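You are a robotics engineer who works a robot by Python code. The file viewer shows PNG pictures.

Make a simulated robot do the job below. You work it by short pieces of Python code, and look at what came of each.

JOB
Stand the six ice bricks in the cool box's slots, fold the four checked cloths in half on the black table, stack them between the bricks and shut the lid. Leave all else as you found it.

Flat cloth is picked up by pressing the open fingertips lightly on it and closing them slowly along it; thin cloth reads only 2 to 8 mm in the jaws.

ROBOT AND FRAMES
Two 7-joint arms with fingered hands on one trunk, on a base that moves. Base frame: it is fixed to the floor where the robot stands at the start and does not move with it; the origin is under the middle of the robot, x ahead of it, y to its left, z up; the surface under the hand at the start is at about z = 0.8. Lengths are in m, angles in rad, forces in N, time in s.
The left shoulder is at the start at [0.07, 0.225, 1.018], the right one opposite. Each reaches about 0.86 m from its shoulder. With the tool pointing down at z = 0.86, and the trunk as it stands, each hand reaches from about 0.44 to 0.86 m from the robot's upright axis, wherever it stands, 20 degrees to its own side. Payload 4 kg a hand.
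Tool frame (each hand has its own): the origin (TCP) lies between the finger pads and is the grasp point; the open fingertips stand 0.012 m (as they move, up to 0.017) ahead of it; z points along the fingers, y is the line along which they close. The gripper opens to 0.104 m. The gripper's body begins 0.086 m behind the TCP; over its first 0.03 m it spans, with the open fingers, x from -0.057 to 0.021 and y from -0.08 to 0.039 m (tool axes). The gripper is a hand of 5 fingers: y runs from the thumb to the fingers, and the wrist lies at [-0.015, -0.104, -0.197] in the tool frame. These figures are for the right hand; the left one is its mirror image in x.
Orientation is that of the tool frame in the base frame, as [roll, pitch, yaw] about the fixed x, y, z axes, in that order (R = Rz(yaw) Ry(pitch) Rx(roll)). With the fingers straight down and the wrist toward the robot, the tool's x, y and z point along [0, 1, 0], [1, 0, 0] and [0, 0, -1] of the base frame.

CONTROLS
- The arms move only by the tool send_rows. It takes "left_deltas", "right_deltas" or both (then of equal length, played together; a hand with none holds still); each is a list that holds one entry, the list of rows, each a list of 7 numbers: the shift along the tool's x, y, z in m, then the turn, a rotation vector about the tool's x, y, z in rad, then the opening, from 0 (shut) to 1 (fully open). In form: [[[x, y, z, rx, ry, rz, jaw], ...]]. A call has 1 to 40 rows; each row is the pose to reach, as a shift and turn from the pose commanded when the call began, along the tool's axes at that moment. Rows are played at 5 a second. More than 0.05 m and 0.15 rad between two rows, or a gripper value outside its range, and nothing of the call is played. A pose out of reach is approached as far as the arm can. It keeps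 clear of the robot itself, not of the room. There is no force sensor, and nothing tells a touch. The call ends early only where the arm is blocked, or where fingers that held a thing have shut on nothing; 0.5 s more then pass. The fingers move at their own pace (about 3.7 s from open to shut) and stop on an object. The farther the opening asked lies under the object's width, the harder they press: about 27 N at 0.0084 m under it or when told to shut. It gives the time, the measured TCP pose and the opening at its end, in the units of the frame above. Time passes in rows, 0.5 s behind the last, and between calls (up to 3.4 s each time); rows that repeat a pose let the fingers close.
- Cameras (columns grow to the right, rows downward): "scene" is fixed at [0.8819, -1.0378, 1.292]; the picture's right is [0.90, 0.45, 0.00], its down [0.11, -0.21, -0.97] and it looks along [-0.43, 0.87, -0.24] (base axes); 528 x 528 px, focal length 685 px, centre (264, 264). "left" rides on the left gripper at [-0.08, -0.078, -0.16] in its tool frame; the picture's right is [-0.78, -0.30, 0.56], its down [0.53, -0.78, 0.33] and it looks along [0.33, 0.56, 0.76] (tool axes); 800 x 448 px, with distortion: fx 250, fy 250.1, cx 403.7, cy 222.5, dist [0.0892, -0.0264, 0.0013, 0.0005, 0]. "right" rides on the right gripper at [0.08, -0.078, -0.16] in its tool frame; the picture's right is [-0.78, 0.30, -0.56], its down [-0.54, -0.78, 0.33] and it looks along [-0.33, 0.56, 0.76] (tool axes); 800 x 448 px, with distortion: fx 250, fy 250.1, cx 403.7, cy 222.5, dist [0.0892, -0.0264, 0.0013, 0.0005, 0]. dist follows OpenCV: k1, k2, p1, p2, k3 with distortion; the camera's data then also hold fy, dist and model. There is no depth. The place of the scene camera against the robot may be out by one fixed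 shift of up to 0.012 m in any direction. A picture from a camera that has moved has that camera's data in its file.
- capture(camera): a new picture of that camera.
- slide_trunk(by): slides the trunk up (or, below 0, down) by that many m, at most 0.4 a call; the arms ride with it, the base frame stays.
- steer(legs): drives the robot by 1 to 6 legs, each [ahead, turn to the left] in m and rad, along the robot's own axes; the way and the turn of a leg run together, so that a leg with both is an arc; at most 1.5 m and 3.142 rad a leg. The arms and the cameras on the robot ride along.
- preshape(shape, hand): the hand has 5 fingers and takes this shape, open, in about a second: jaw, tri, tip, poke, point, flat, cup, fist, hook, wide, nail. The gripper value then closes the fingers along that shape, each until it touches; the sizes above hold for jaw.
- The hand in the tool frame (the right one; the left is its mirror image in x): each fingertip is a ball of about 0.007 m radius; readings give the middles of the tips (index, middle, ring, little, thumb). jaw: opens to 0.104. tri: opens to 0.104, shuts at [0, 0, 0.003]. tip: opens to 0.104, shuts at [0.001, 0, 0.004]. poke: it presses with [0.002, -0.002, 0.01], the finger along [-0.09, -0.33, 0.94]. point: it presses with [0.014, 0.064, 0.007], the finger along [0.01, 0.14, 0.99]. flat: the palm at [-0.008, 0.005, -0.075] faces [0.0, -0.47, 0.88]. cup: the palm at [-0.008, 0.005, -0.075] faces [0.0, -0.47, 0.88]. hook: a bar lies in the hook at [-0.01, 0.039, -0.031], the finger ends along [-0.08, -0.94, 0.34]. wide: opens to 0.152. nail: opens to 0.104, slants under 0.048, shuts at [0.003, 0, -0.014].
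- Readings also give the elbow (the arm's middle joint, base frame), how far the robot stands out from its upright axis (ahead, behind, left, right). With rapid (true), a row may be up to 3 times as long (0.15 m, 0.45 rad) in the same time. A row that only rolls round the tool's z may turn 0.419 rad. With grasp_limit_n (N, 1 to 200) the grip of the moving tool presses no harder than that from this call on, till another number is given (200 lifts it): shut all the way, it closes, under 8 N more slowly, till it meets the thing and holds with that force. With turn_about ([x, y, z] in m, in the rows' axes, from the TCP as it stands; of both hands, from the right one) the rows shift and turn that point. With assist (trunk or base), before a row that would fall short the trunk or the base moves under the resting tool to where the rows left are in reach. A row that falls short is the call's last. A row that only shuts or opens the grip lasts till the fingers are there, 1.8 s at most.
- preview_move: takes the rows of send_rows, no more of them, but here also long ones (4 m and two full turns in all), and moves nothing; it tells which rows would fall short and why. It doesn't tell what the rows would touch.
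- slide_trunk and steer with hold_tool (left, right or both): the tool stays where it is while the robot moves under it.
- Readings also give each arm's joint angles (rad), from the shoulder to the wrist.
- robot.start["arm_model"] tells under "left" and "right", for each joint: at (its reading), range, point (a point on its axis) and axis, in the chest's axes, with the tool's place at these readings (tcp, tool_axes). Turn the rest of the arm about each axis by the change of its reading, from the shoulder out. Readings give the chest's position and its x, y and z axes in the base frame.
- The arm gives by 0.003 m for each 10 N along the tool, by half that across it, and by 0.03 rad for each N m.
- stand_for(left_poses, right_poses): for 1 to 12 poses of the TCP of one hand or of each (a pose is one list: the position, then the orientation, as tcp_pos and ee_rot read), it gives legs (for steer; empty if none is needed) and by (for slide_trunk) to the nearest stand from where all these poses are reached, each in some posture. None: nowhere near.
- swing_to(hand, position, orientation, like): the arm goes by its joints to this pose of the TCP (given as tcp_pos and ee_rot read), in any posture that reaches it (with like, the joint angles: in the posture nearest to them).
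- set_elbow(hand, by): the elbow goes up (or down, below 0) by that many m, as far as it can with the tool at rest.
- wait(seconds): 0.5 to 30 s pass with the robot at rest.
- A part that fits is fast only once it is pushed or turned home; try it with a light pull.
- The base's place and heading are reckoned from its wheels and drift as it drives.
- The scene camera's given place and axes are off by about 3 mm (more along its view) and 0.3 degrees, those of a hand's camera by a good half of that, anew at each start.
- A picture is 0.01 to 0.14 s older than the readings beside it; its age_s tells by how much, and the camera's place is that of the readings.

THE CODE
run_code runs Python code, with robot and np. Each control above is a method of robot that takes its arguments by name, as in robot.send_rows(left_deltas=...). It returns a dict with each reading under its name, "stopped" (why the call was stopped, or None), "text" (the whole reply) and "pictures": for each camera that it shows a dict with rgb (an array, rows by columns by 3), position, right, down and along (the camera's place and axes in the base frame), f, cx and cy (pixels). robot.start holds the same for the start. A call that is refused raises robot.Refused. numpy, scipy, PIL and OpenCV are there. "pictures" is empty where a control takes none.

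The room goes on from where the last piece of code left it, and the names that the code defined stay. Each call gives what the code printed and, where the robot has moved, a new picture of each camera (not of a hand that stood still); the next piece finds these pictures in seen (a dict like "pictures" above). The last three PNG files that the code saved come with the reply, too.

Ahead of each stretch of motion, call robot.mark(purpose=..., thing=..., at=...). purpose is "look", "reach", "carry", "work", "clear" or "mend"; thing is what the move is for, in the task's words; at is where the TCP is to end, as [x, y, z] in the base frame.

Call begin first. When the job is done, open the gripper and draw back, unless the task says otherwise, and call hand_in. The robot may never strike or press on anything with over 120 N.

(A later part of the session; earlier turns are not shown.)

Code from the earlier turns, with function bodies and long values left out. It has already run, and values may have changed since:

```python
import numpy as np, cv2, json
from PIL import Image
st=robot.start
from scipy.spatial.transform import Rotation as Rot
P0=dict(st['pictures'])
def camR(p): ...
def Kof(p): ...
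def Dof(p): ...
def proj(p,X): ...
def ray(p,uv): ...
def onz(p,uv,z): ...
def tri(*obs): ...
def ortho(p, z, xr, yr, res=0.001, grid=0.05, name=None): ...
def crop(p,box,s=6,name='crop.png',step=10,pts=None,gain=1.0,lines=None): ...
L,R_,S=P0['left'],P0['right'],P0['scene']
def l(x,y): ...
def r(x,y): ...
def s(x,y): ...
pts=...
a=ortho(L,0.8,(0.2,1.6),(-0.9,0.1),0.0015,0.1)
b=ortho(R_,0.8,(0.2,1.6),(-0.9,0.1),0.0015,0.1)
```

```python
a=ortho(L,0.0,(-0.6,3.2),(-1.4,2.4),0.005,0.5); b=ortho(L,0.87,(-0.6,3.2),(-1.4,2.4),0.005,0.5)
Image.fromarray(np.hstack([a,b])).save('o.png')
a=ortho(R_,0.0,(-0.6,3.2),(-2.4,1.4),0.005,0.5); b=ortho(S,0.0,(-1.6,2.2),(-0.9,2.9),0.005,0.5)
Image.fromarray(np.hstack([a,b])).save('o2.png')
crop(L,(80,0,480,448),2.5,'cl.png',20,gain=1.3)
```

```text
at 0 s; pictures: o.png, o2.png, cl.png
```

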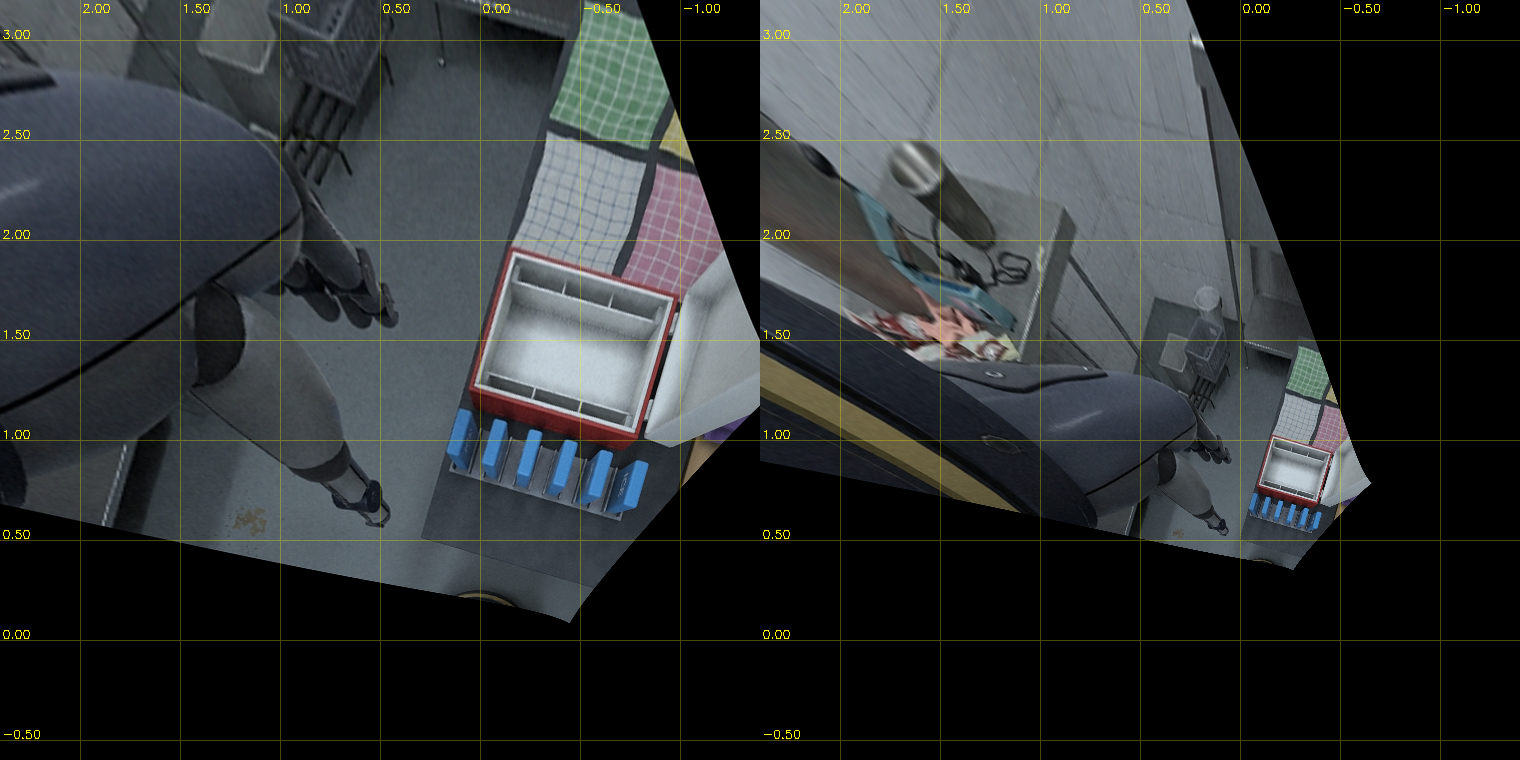

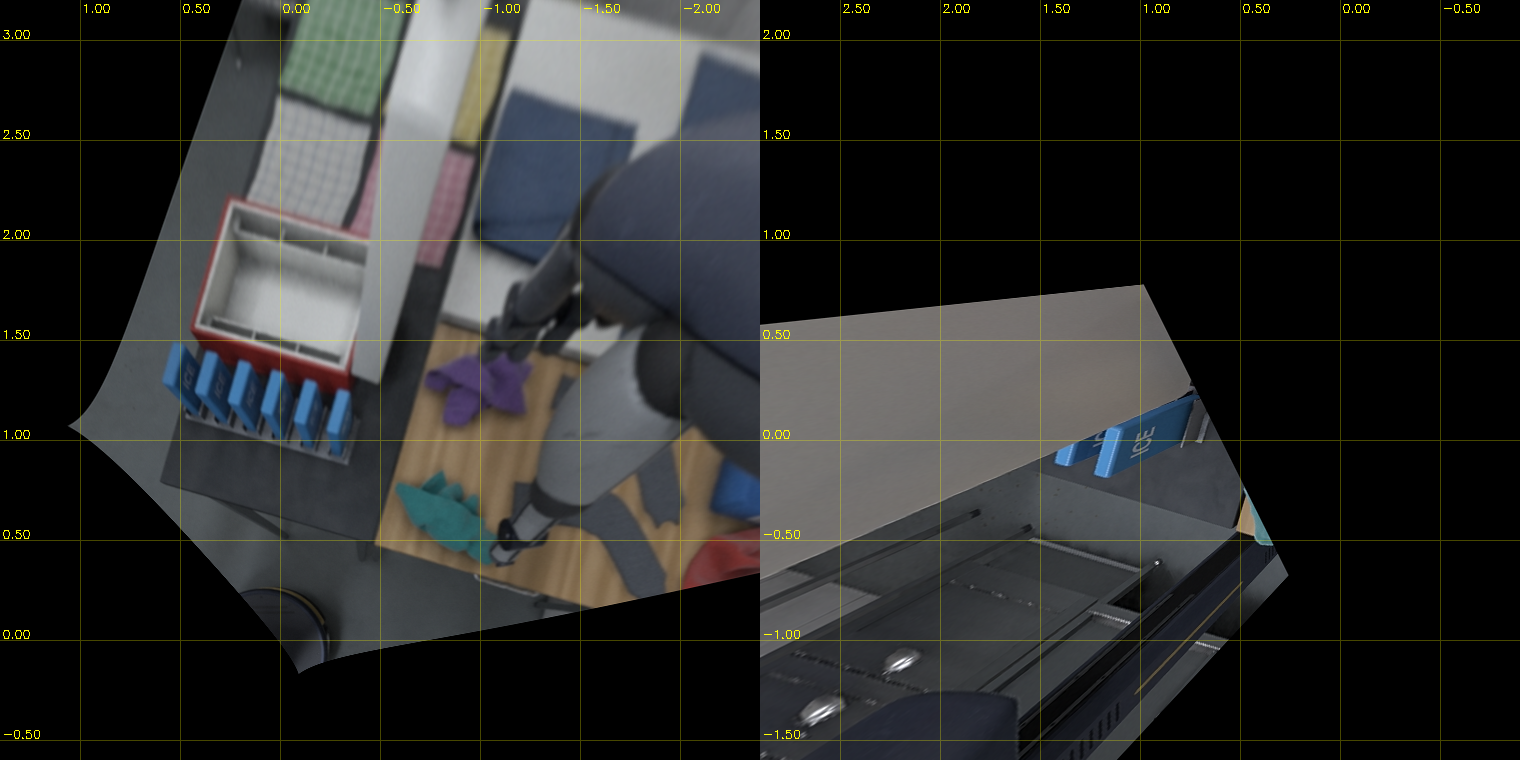

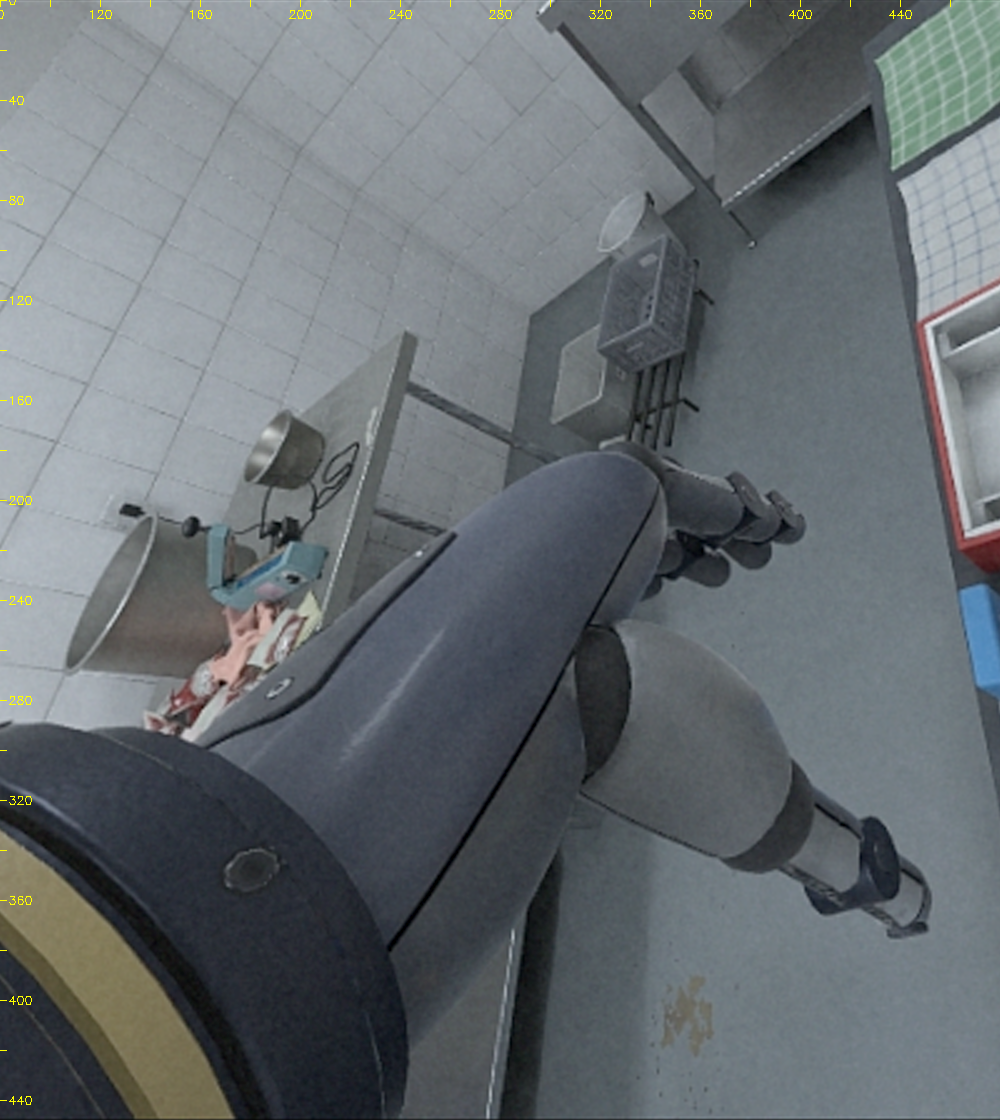

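```python
AM=st['arm_model']
def fk(hand,q,full=False):
    m=AM[hand]; Rm=np.eye(3); t=np.zeros(3); pts=[];axs=[]
    for i in range(7):
        a=np.array(m['axis'][i]);a=a/np.linalg.norm(a); p=np.array(m['point'][i])
        pts.append(Rm@p+t); axs.append(Rm@a)
        th=q[i]-m['at'][i]; K=np.array([[0,-a[2],a[1]],[a[2],0,-a[0]],[-a[1],a[0],0]])
        Ri=np.eye(3)+np.sin(th)*K+(1-np.cos(th))*K@K
        t=Rm@(p-Ri@p)+t; Rm=Rm@Ri
    pos=Rm@np.array(m['tcp'])+t; Rt=Rm@np.array(m['tool_axes']).T
    return (pos,Rt,np.array(pts),np.array(axs)) if full else (pos,Rt)
def ik(hand,pos,Rt,q0,n=80,w=0.0):
    rg=np.array(AM[hand]['range']); q=np.array(q0,float); mid=rg.mean(1); half=(rg[:,1]-rg[:,0])/2
    for it in range(n):
        p,Rc,pts,axs=fk(hand,q,True)
        e=np.r_[pos-p,0.2*Rot.from_matrix(Rt@Rc.T).as_rotvec()]
        J=np.vstack([np.cross(axs,p-pts).T,0.2*axs.T])
        Jp=J.T@np.linalg.inv(J@J.T+1e-4*np.eye(6))
        dq=Jp@e
        if w and it<n-15: dq+=(np.eye(7)-Jp@J)@(-w*((q-mid)/half)**3/half)
        s_=np.abs(dq).max()
        if s_>0.3: dq*=0.3/s_
        q=np.clip(q+dq,rg[:,0]+0.02,rg[:,1]-0.02)
        if (not w or it>=n-15) and np.linalg.norm(e)<2e-4: break
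    p,Rc,pts,axs=fk(hand,q,True)
    err=np.linalg.norm(np.r_[pos-p,0.2*Rot.from_matrix(Rt@Rc.T).as_rotvec()])
    return q,err,pts
def Rdown(yaw,pitch=0,roll=0):
    # tool y (thumb->fingers) points along azimuth yaw (deg); pitch>0 leans the fingers toward +y; roll>0 toward +x
    a=np.radians(yaw); y=np.array([np.cos(a),np.sin(a),0]); z=np.array([0,0,-1.]); x=np.cross(y,z)
    return np.stack([x,y,z],1)@Rot.from_rotvec([-np.radians(pitch),0,0]).as_matrix()@Rot.from_rotvec([0,np.radians(roll),0]).as_matrix()
rng=np.random.default_rng(0)
def iks(hand,pos,Rt,n=10,w=0.2):
    rg=np.array(AM[hand]['range']); out=[]
    for k in range(n):
        q,e,pts=ik(hand,pos,Rt,rng.uniform(rg[:,0],rg[:,1]),70,w)
        if e<0.002 and not any(np.abs(q-o[0]).max()<0.5 for o in out):
            out.append((q,np.min(np.minimum(q-rg[:,0],rg[:,1]-q)),pts[3]))
    return sorted(out,key=lambda o:-o[1])
u0,v0,zc=0.68,0.34,1.15
def rb(u,v,z): return np.array([v0-v,u-u0,z-zc])
for name,h,(u,v,z),yaw in [('brick near','right',(0.2,-0.04,0.885),0),('brick far','right',(0.2,-0.365,0.885),0),('slot n far','right',(0.315,-0.28,0.89),90),('slot n near','right',(0.315,-0.1,0.89),90),('slot f far','right',(0.515,-0.28,0.89),90),('slot f near','right',(0.515,-0.1,0.99),90),('white near','right',(0.64,-0.05,0.81),0),('white L','left',(0.82,-0.13,0.81),-90),('yellow L','left',(1.1,-0.35,0.81),-90),('yellow L0','left',(1.1,-0.35,0.81),0)]:
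    print(name)
    for q,m,el in iks(h,rb(u,v,z),Rdown(yaw),12): print('   ',np.round(q,2),round(m,2),np.round(el,2))
```

```text
brick near
    [ 0.13  2.11 -0.84  2.13 -2.17  0.15 -2.18] 0.39 [ 0.06 -0.52  0.16]
    [ 1.98  0.08  2.09  2.13 -1.1  -1.3  -2.34] 0.39 [ 0.37 -0.27  0.12]
    [ 0.54  1.98 -1.07  2.13  1.25 -0.37  0.55] 0.39 [ 0.02 -0.53  0.1 ]
    [-0.3   2.38 -0.74  2.13 -1.2  -0.28 -2.94] 0.06 [ 0.15 -0.46  0.22]
    [-0.18  0.63  0.75  2.13 -2.22  1.63  2.98] 0.02 [ 0.04 -0.43 -0.26]
brick far
    [ 1.01  0.65 -0.34  0.85  0.78 -1.18 -0.22] 0.82 [ 0.3  -0.42 -0.13]
    [1.52 0.06 1.74 0.85 2.08 1.06 2.03] 0.46 [ 0.4  -0.26 -0.02]
slot n far
    [ 1.5   0.72 -1.68  0.65 -0.83  1.5   1.43] 0.51 [ 0.33 -0.43 -0.02]
    [ 1.23  0.66 -0.85  0.65 -1.49  1.71  1.52] 0.3 [ 0.33 -0.41 -0.08]
    [1.65 0.15 2.15 0.65 1.52 1.72 0.84] 0.29 [ 0.39 -0.29  0.01]
slot n near
    [ 1.39  1.36 -1.54  1.67  2.16 -1.27 -1.41] 0.7 [ 0.16 -0.54 -0.02]
    [-0.74  2.13  0.16  1.67 -0.33  0.95  1.28] 0.41 [ 0.2  -0.5   0.12]
    [ 1.91 -0.08  2.17  1.67  1.35  1.64  0.16] 0.32 [ 0.39 -0.21  0.1 ]
slot f far
    [ 1.38  0.59 -1.4   1.07 -1.15  1.27  1.94] 0.73 [ 0.35 -0.39 -0.05]
    [ 1.11  0.47 -0.8   1.07  1.53 -1.55 -1.14] 0.46 [ 0.34 -0.36 -0.12]
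slot f near
    [ 1.16  0.96 -0.93  1.96  1.85 -1.41 -0.62] 0.55 [ 0.26 -0.49 -0.07]
    [ 1.86  1.04 -1.81  1.96 -0.98  1.04  2.34] 0.55 [ 0.25 -0.5   0.05]
    [ 1.33  1.02 -1.15  1.96 -1.22  1.3   2.48] 0.52 [ 0.26 -0.5  -0.04]
    [-0.74  2.33  0.6   1.96 -0.48  0.76  1.95] 0.24 [ 0.24 -0.46  0.16]
    [-0.92  2.2   0.86  1.96  2.42 -0.86 -1.  ] 0.24 [ 0.24 -0.48  0.12]
white near
    [ 1.41  0.41 -1.97  2.26 -2.59  1.58 -1.14] 0.25 [ 0.37 -0.34 -0.06]
    [ 0.11  0.1  -0.75  2.26 -0.29 -1.79  0.65] 0.22 [ 0.12 -0.25 -0.33]
    [ 0.55  0.41 -1.16  2.26  0.07 -1.85  1.21] 0.16 [ 0.24 -0.34 -0.26]
    [ 0.11  0.1  -0.75  2.26  2.84  1.78 -2.5 ] 0.02 [ 0.12 -0.24 -0.33]
white L
    [ 1.26  0.89 -1.6   1.76 -1.31  0.88  2.24] 0.76 [ 0.28  0.47 -0.07]
    [ 0.73  0.76 -0.87  1.76  1.5  -1.28 -0.86] 0.73 [ 0.25  0.44 -0.18]
    [ 0.67  0.71 -0.76  1.76 -1.7   1.35  2.27] 0.66 [ 0.24  0.43 -0.19]
yellow L
yellow L0
    [ 0.87  0.73 -0.65  1.04  0.9  -0.99  0.06] 1.01 [ 0.28  0.44 -0.15]
    [ 0.8   0.22  0.38  1.04  0.15 -1.27 -0.46] 0.62 [ 0.31  0.3  -0.21]
    [ 1.57 -0.06  2.1   1.04  2.    0.82  1.8 ] 0.34 [ 0.4   0.22 -0.01]
    [ 1.17  0.87 -1.32  1.04 -1.9   0.76 -2.91] 0.09 [ 0.28  0.46 -0.08]
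at 0 s; pictures: none, as the robot has not moved
```

```python
LOG=[]
def keep(r_):
    global cur
    cur=r_; LOG.append({k:v for k,v in r_.items() if k!='pictures'})
    if r_.get('stopped'): print('STOPPED:',r_['stopped'])
    return r_
cur=st
def brief(r_=None):
    r_=r_ or cur
    for k in ['clock','left_tcp_pos','left_ee_rot','left_gripper_width','left_joint angles','right_tcp_pos','right_ee_rot','right_gripper_width','right_joint angles','robot x, y, heading','chest position']:
        if k in r_: print(' ',k,np.round(r_[k],4).tolist())
robot.mark(purpose='reach',thing='ice bricks',at=[0.72,-0.07,1.05])
keep(robot.slide_trunk(by=0.13))
d=np.radians
keep(robot.steer(legs=[[0,d(53.6)],[0.42,0],[0.55*d(70),-d(70)]]))
print(cur['text'])
```

```text
clock: 10.8
left_tcp_pos: [1.3949, 0.2883, 1.3295]
left_ee_rot: [-3.14, 0.0, 1.304]
left_gripper_width: 0.1036
left_shape: jaw
left_fingertips: [[-0.006, 0.0574, 0.0027], [0.0116, 0.0592, 0.0041], [0.0275, 0.06, -0.0002], [0.0426, 0.0567, -0.0188], [0.0004, -0.059, 0.0013]]
left_joint angles: [2.267, -0.215, -1.372, 0.567, -1.703, 1.712, -2.363]
left_elbow: [1.196, 0.568, 1.354]
right_tcp_pos: [1.0798, -0.0494, 1.3796]
right_ee_rot: [-3.14, 0.0, 1.304]
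right_gripper_width: 0.1036
right_shape: jaw
right_fingertips: [[0.006, 0.0579, 0.003], [-0.0118, 0.0595, 0.0048], [-0.0281, 0.0589, -0.0002], [-0.0433, 0.0566, -0.0187], [-0.0002, -0.0585, 0.0021]]
right_joint angles: [0.211, 2.225, 0.447, 1.223, 2.15, -1.696, -0.026]
right_elbow: [0.774, 0.044, 1.354]
trunk travel left (down, up): [-0.642, 0.298]
robot x, y, heading: [0.8583, 0.521, -0.27]
stands out: [0.65, 0.27, 0.31, 0.56]
chest position: [0.8598, 0.5198, 1.1473]
chest axes: [[0.9642, -0.2651, -0.0005], [0.2651, 0.9642, 0.0005], [0.0003, -0.0006, 1.0]]
cut short: leg 3
at 11 s; pictures: scene, right, left
```

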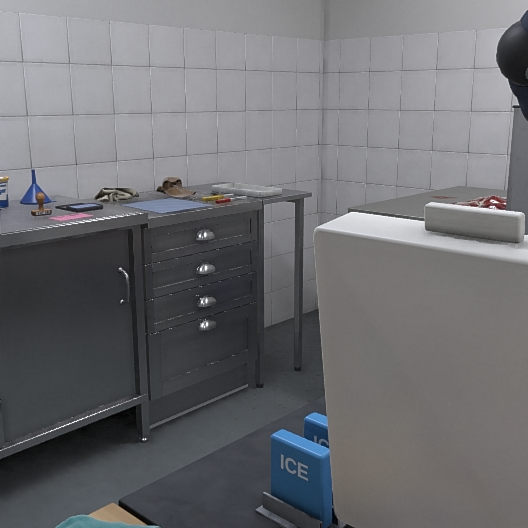

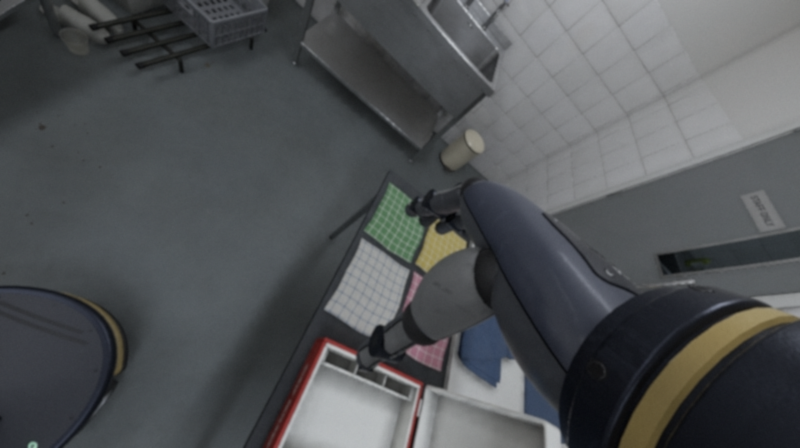

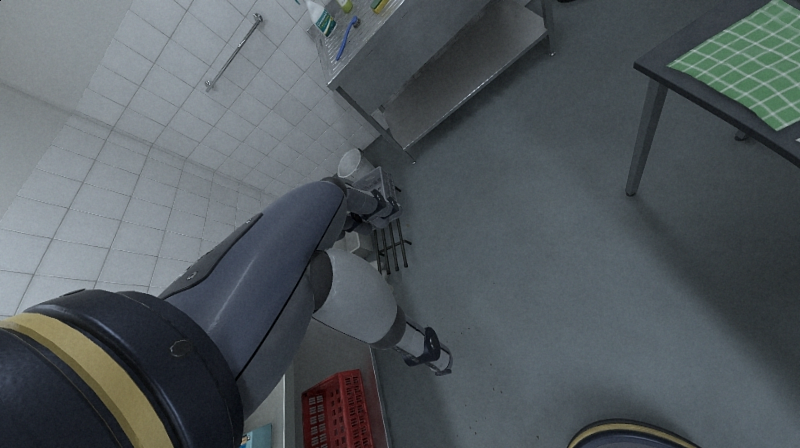

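```python
P1=dict(seen)
a=ortho(P1['left'],0.797,(0.6,1.9),(-0.8,0.2),0.0015,0.1); b=ortho(P1['right'],0.797,(0.6,1.9),(-0.8,0.2),0.0015,0.1)
Image.fromarray(np.hstack([a,b])).save('o.png')
print(onz(P1['right'],(323,338),0.871),onz(P1['right'],(424,384),0.871))
print(onz(P1['left'],(634,63),0.797),onz(P1['right'],(389,171),0.797), tri((P1['left'],(634,63)),(P1['right'],(389,171))))
print(cur['stopped'])
```

```text
[ 1.0388 -0.1663  0.871 ] [ 0.9522 -0.4781  0.871 ]
[ 1.6742 -0.3226  0.797 ] [ 1.665 -0.315  0.797] (array([ 1.6717, -0.3199,  0.7946]), [array([0., 2.]), array([ 0.9, -0.5])])
None
at 11 s; pictures: o.png
```

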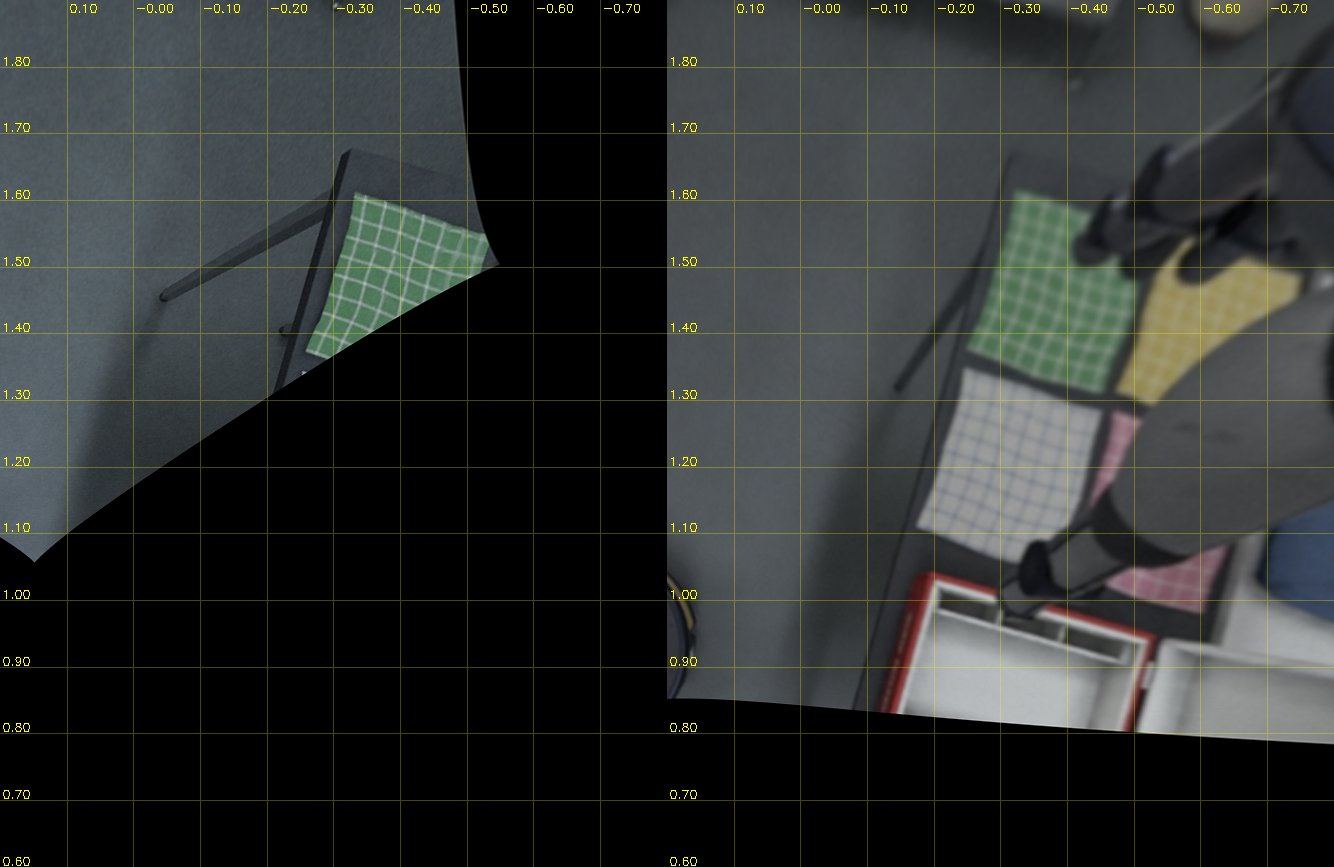

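```python
def chest():
    A=np.array(cur['chest axes']); h=np.arctan2(A[0][1]-A[1][0],A[0][0]+A[1][1]); return np.array(cur['chest position']),h
c,h=chest(); print(c,np.degrees(h))
def Rz(a): return Rot.from_rotvec([0,0,a]).as_matrix()
pl=np.array([0.50,0.08,1.0-c[2]]); Rl=Rdown(-65)
sol=iks('left',pl,Rl,14)
for q,m,el in sol: print(np.round(q,2),round(m,2),np.round(el,2))
q,e,_=ik('left',pl,Rl,[0.87,0.73,-0.65,1.5,1.2,-1.1,-0.4],80,0.1); print(q,e)
```

```text
[0.8598 0.5198 1.1473] -15.37321271804426
[ 1.14  0.64 -0.85  1.9   1.39 -1.45 -0.05] 0.56 [ 0.32  0.41 -0.1 ]
[-1.    2.44  0.99  1.9   2.05 -0.63 -0.19] 0.12 [0.3  0.43 0.13]
[ 1.2531  0.7045 -1.0024  1.8999  1.4664 -1.3365 -0.0324] 3.173317445655267e-08
at 11 s; pictures: none, as the robot has not moved
```

```python
pw=c+Rz(h)@pl; Rw=Rz(h)@Rl
robot.mark(purpose='clear',thing='left hand out of the way of the ice bricks',at=pw.tolist())
keep(robot.swing_to(hand='left',position=pw.tolist(),orientation=Rot.from_matrix(Rw).as_euler('xyz').tolist(),like=q.tolist()))
brief()
robot.mark(purpose='reach',thing='ice bricks',at=[0.72,-0.07,1.05])
keep(robot.steer(legs=[[0.23,0],[0.24*np.pi/2,-np.pi/2]]))
print(cur['text'])
```

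```text
clock 15.9
  left_tcp_pos [1.363, 0.4646, 0.9997]
  left_ee_rot [-3.136, 0.0, 0.166]
  left_gripper_width 0.1036
  left_joint angles [1.246, 0.698, -0.991, 1.899, 1.461, -1.349, -0.035]
  right_tcp_pos [1.0793, -0.0491, 1.3798]
  right_ee_rot [-3.14, 0.0, 1.304]
  right_gripper_width 0.1036
  right_joint angles [0.211, 2.225, 0.447, 1.223, 2.15, -1.696, -0.026]
  robot x, y, heading [0.8583, 0.521, -0.27]
  chest position [0.8597, 0.5202, 1.1473]
clock: 21.8
left_tcp_pos: [1.2129, -0.3387, 1.0001]
left_ee_rot: [-3.138, -0.002, -1.368]
left_gripper_width: 0.1036
left_shape: jaw
left_fingertips: [[-0.006, 0.0574, 0.0027], [0.0116, 0.0592, 0.0041], [0.0275, 0.06, -0.0002], [0.0426, 0.0567, -0.0188], [0.0004, -0.059, 0.0013]]
left_joint angles: [1.246, 0.696, -0.991, 1.899, 1.461, -1.349, -0.035]
left_elbow: [1.589, -0.2459, 1.074]
right_tcp_pos: [0.6897, -0.0738, 1.3794]
right_ee_rot: [-3.14, 0.0, -0.23]
right_gripper_width: 0.1036
right_shape: jaw
right_fingertips: [[0.006, 0.0579, 0.003], [-0.0118, 0.0595, 0.0048], [-0.0281, 0.0589, -0.0002], [-0.0433, 0.0566, -0.0187], [-0.0002, -0.0585, 0.0021]]
right_joint angles: [0.213, 2.224, 0.447, 1.225, 2.149, -1.696, -0.024]
right_elbow: [0.772, 0.234, 1.354]
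trunk travel left (down, up): [-0.642, 0.298]
robot x, y, heading: [1.2538, 0.1664, -1.803]
stands out: [0.57, 0.27, 0.5, 0.56]
chest position: [1.2504, 0.1664, 1.1473]
chest axes: [[-0.2297, -0.9733, -0.0003], [0.9733, -0.2297, 0.0004], [-0.0005, -0.0002, 1.0]]
cut short: leg 2
at 22 s; pictures: scene, right, left
```

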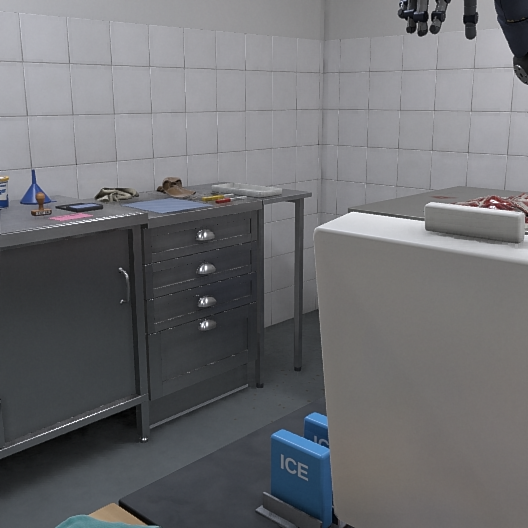

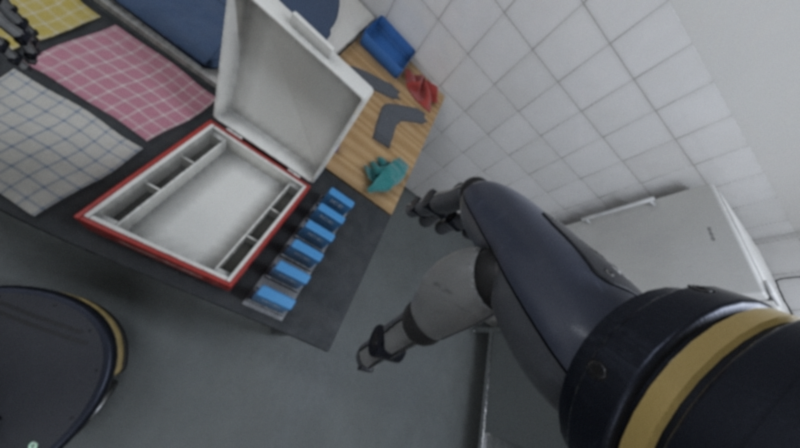

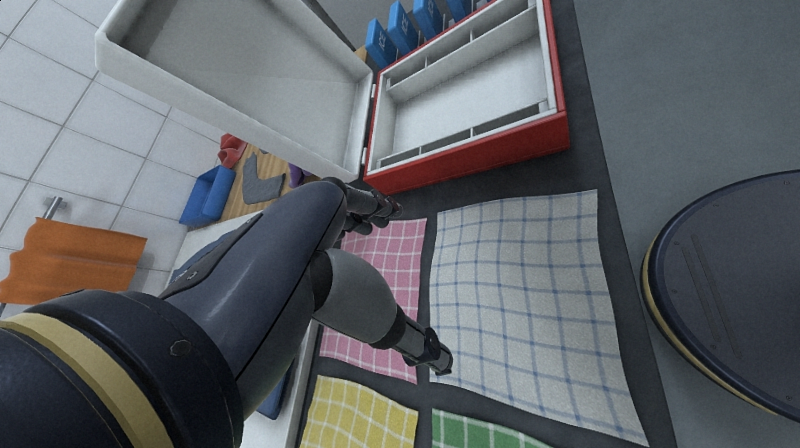

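```python
P2w=dict(seen)
c,h=chest(); FO=np.array([c[0],c[1],0.]); FH=np.radians(-105.4)
def toF(p): return Rz(-FH)@(np.array(p,float)-FO)
def toW(p): return Rz(FH)@np.array(p,float)+FO
def picF(p):
    q=dict(p); q['position']=toF(p['position'])
    for k in('right','down','along'): q[k]=Rz(-FH)@np.array(p[k])
    return q
def pose(hand,r_=None):
    r_=r_ or cur
    return toF(r_[hand+'_tcp_pos']),Rz(-FH)@Rot.from_euler('xyz',r_[hand+'_ee_rot']).as_matrix()
P2={k:picF(v) for k,v in P2w.items()}
a=ortho(P2['left'],0.797,(0.25,0.9),(-0.7,0.55),0.001,0.05); b=ortho(P2['right'],0.797,(0.25,0.9),(-0.7,0.55),0.001,0.05)
Image.fromarray(np.vstack([a,b])).save('o.png')
crop(P2['left'],(340,0,600,210),5,'cl.png'); crop(P2['right'],(60,90,380,340),4.5,'cr.png')
print(pose('left'),pose('right'))
```

```text
(array([0.4969, 0.098 , 1.0001]), array([[ 0.8909,  0.4543,  0.0001],
       [ 0.4543, -0.8908,  0.0041],
       [ 0.002 , -0.0036, -1.    ]])) (array([ 0.3805, -0.4768,  1.3794]), array([[-0.0388,  0.9992, -0.0016],
       [ 0.9992,  0.0388, -0.0001],
       [ 0.    , -0.0016, -1.    ]]))
at 22 s; pictures: o.png, cl.png, cr.png
```

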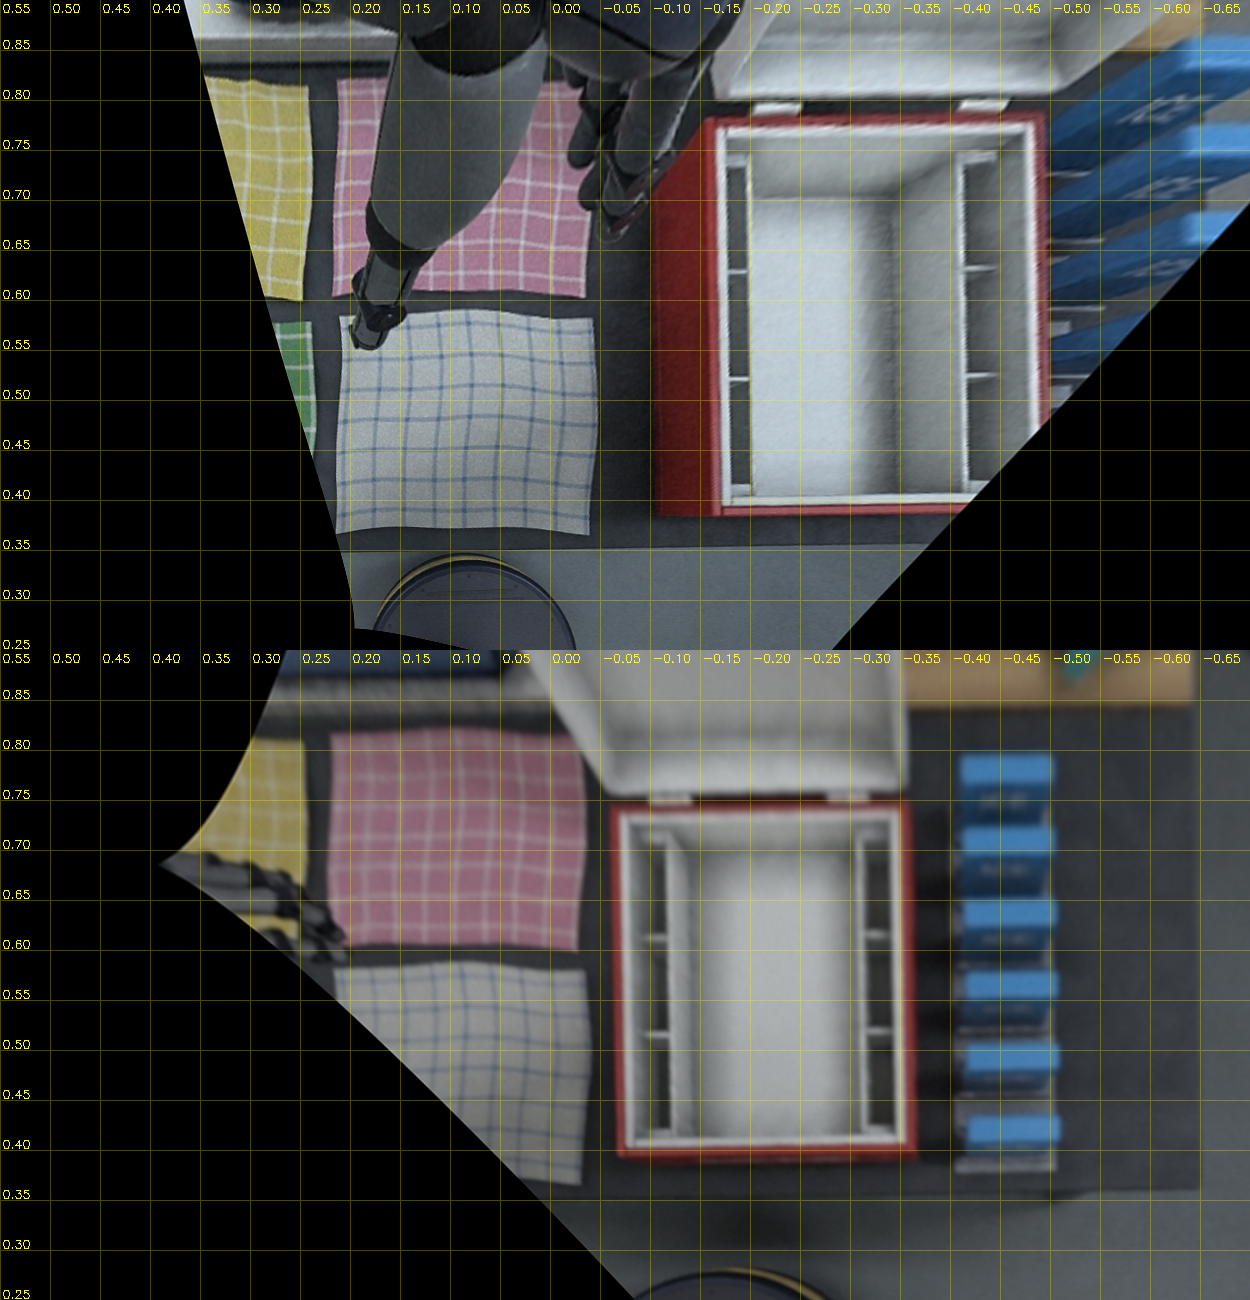

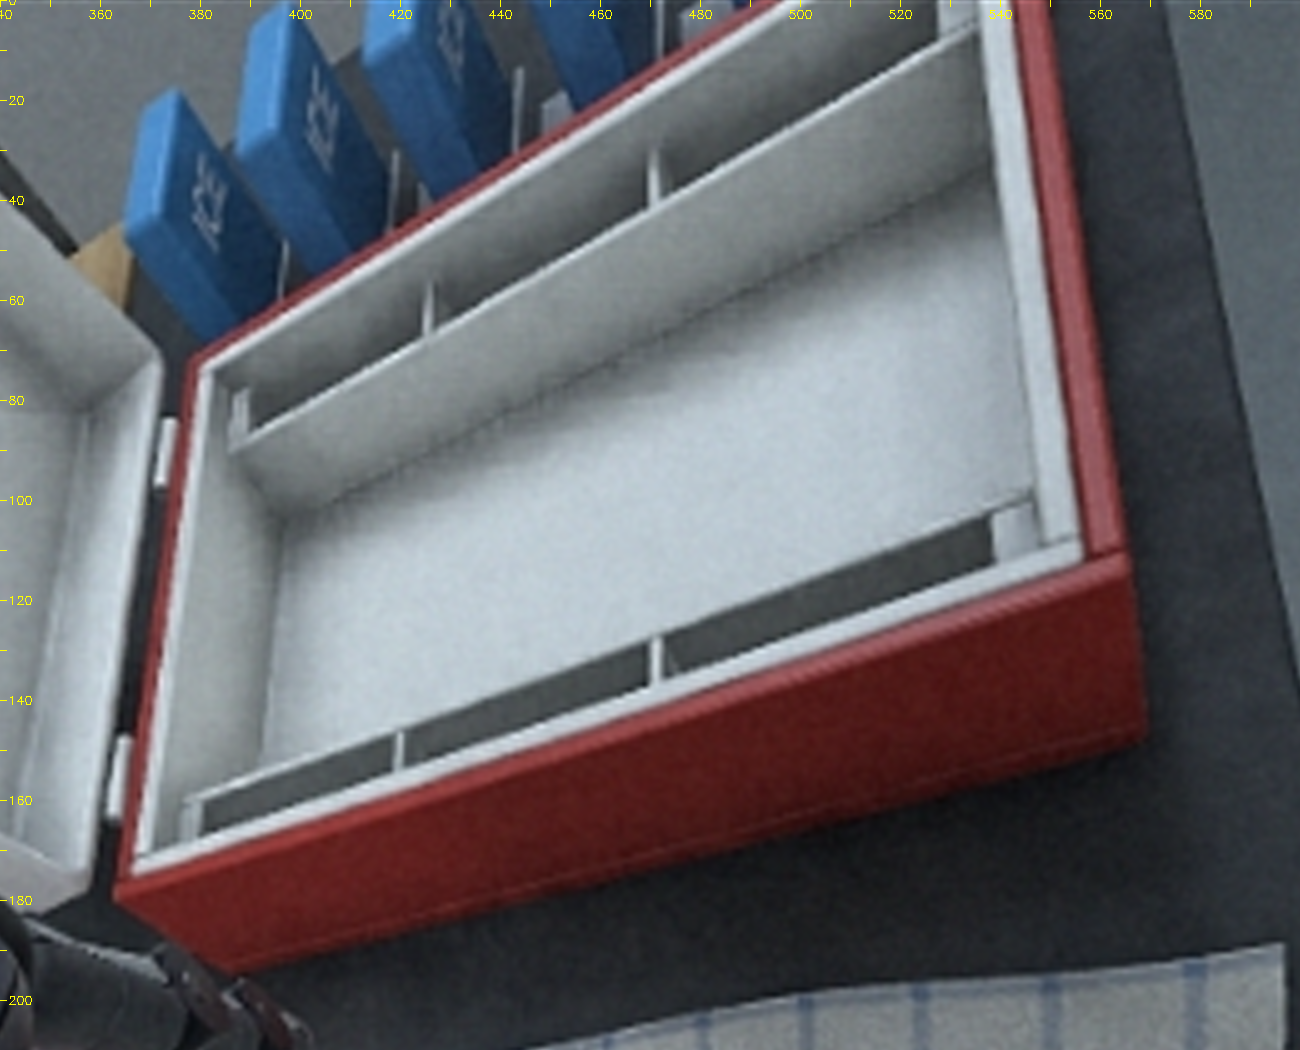

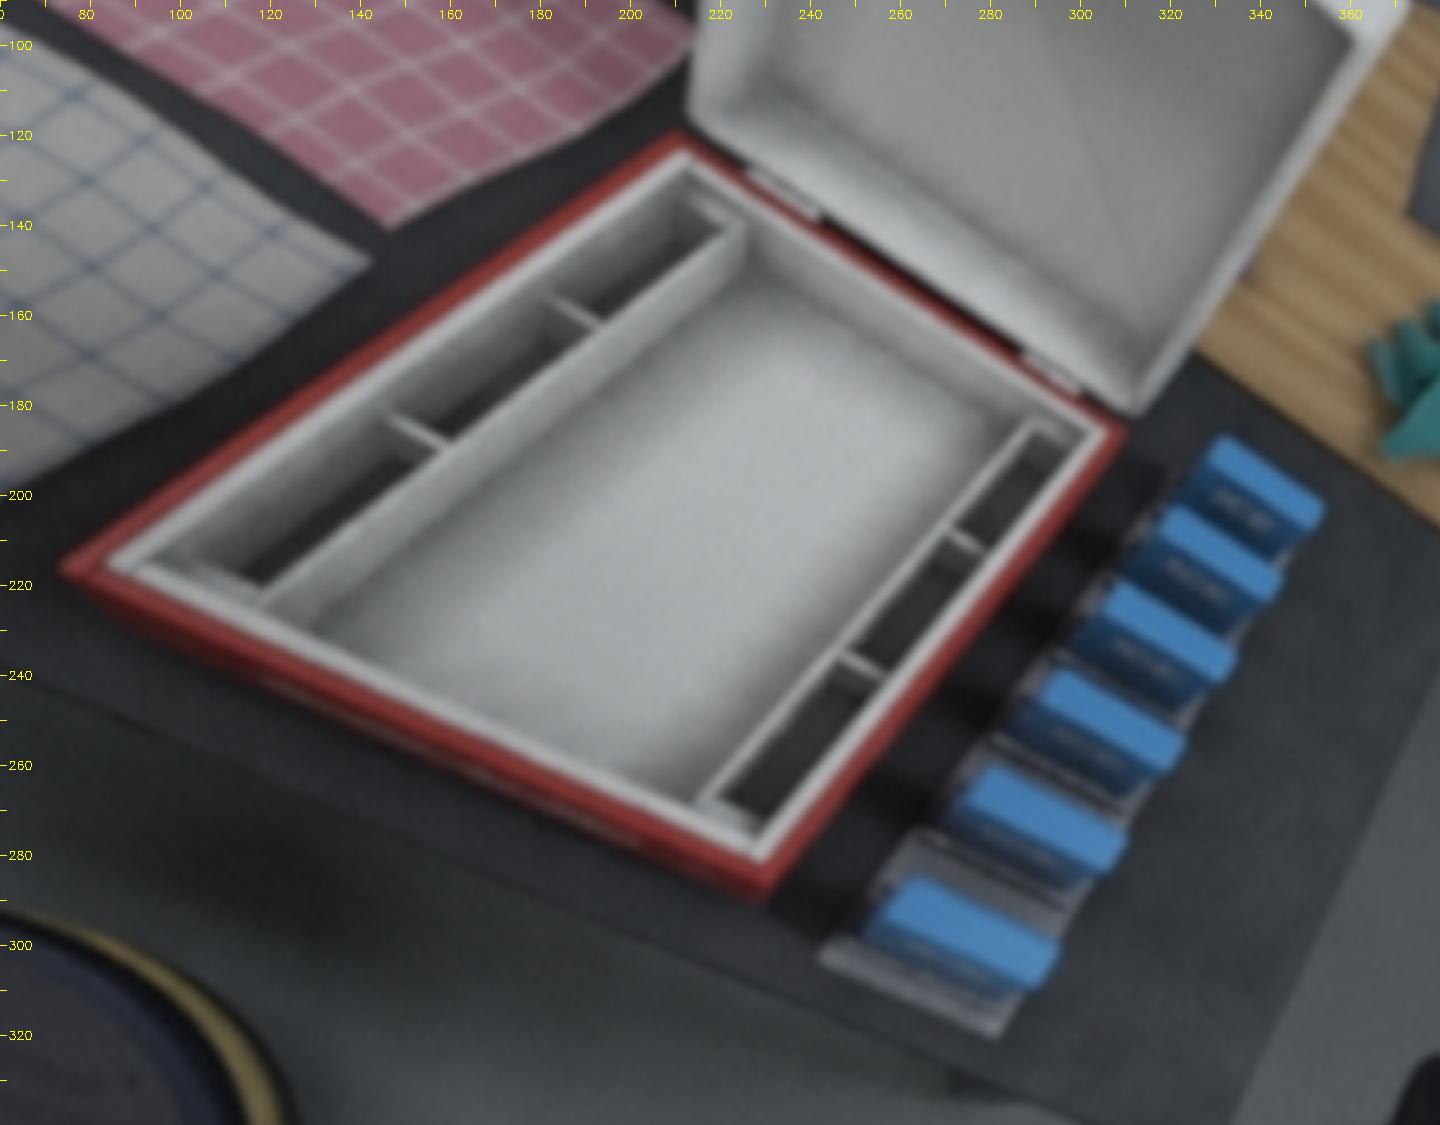

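```python
FH=np.radians(-104.6)
P2={k:picF(v) for k,v in P2w.items()}
L,R_=P2['left'],P2['right']
def l(x,y): return (340+x/5,y/5)
def r(x,y): return (60+x/4.5,90+y/4.5)
pts={'rim FL':[(L,l(134,876)),(R_,r(681,147))],
'rim FR':[(L,l(200,368)),(R_,r(1110,432))],
'rim NL':[(L,l(1084,558)),(R_,r(105,565))],
'red NL':[(L,l(1128,570)),(R_,r(58,570))],
'divL n':[(L,l(657,637)),(R_,r(447,447))],
'divL f':[(L,l(400,733)),(R_,r(596,325))],
'divR n':[(L,l(655,207)),(R_,r(840,653))],
'divR f':[(L,l(429,335)),(R_,r(948,532))],
'divR n o':[(L,l(654,148)),(R_,r(884,678))],
'divR f o':[(L,l(429,284)),(R_,r(981,553))],
'endR f':[(L,l(247,443)),(R_,r(1031,424))],
'endR n':[(L,l(940,42)),(R_,r(712,797))],
'endL f':[(L,l(203,800)),(R_,r(730,225))],
'endL n':[(L,l(992,512)),(R_,r(265,597))],
'white FR':[(L,(438,212)),(R_,r(374,261))],
'white NR':[(L,l(1284,943)),(R_,(33,216))],
'pink NR':[(L,(427,219)),(R_,r(388,231))],
'b6 top':[(L,l(178,88)),(R_,r(1313,530))],
'b6 top2':[(L,l(150,222)),(R_,r(1208,462))],
}
for k,o in pts.items(): print(k,*tri(*o))
print('rim NR',onz(R_,r(762,863),0.876))
a=ortho(P2['left'],0.864,(0.36,0.76),(-0.52,-0.08),0.0005,0.02); b=ortho(P2['right'],0.864,(0.36,0.76),(-0.52,-0.08),0.0005,0.02)
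Image.fromarray(np.hstack([a,b])).save('o.png')
```

```text
rim FL [ 0.6898 -0.1129  0.8734] [array([-0.3,  0. ]), array([-0.1,  0.3])]
rim FR [ 0.6919 -0.3644  0.8717] [array([ 0.3, -0. ]), array([ 0.1, -0.2])]
rim NL [ 0.3913 -0.115   0.8722] [array([ 0.6, -0.1]), array([ 0.4, -0.2])]
red NL [ 0.3832 -0.1073  0.8726] [array([ 1.1, -0.2]), array([ 0.7, -0.4])]
divL n [ 0.4964 -0.1495  0.8589] [array([ 0.2, -0. ]), array([ 0.1, -0.1])]
divL f [ 0.5846 -0.1474  0.8598] [array([ 0.4, -0. ]), array([ 0.1, -0.2])]
divR n [ 0.4971 -0.3293  0.858 ] [array([ 0.1, -0. ]), array([ 0. , -0.1])]
divR f [ 0.5854 -0.3302  0.8575] [array([ 0.2, -0. ]), array([ 0. , -0.1])]
divR n o [ 0.496  -0.3534  0.8608] [array([ 0.4, -0.1]), array([ 0.2, -0.2])]
divR f o [ 0.5836 -0.3506  0.8617] [array([ 0.5, -0.1]), array([ 0.2, -0.3])]
endR f [ 0.6732 -0.3261  0.8578] [array([0.1, 0. ]), array([-0., -0.])]
endR n [ 0.41   -0.3291  0.8588] [array([0.1, 0. ]), array([ 0., -0.])]
endL f [ 0.6736 -0.1492  0.8593] [array([-0.4,  0.1]), array([-0.1,  0.3])]
endL n [ 0.4084 -0.1515  0.8571] [array([ 1. , -0.2]), array([ 0.6, -0.4])]
white FR [ 0.5763 -0.0466  0.8041] [array([-0.2,  0. ]), array([-0.1,  0.2])]
white NR [ 0.3645 -0.0393  0.8065] [array([ 0.7, -0. ]), array([ 0.5, -0.2])]
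pink NR [ 0.5963 -0.0376  0.8024] [array([ 0.8, -0.1]), array([ 0.3, -0.5])]
b6 top [ 0.6978 -0.499   0.9018] [array([ 0.3, -0. ]), array([ 0. , -0.2])]
b6 top2 [ 0.6996 -0.4208  0.9008] [array([ 1.7, -0.2]), array([ 0.4, -1.1])]
rim NR [ 0.3907 -0.3654  0.876 ]
at 22 s; pictures: o.png
```

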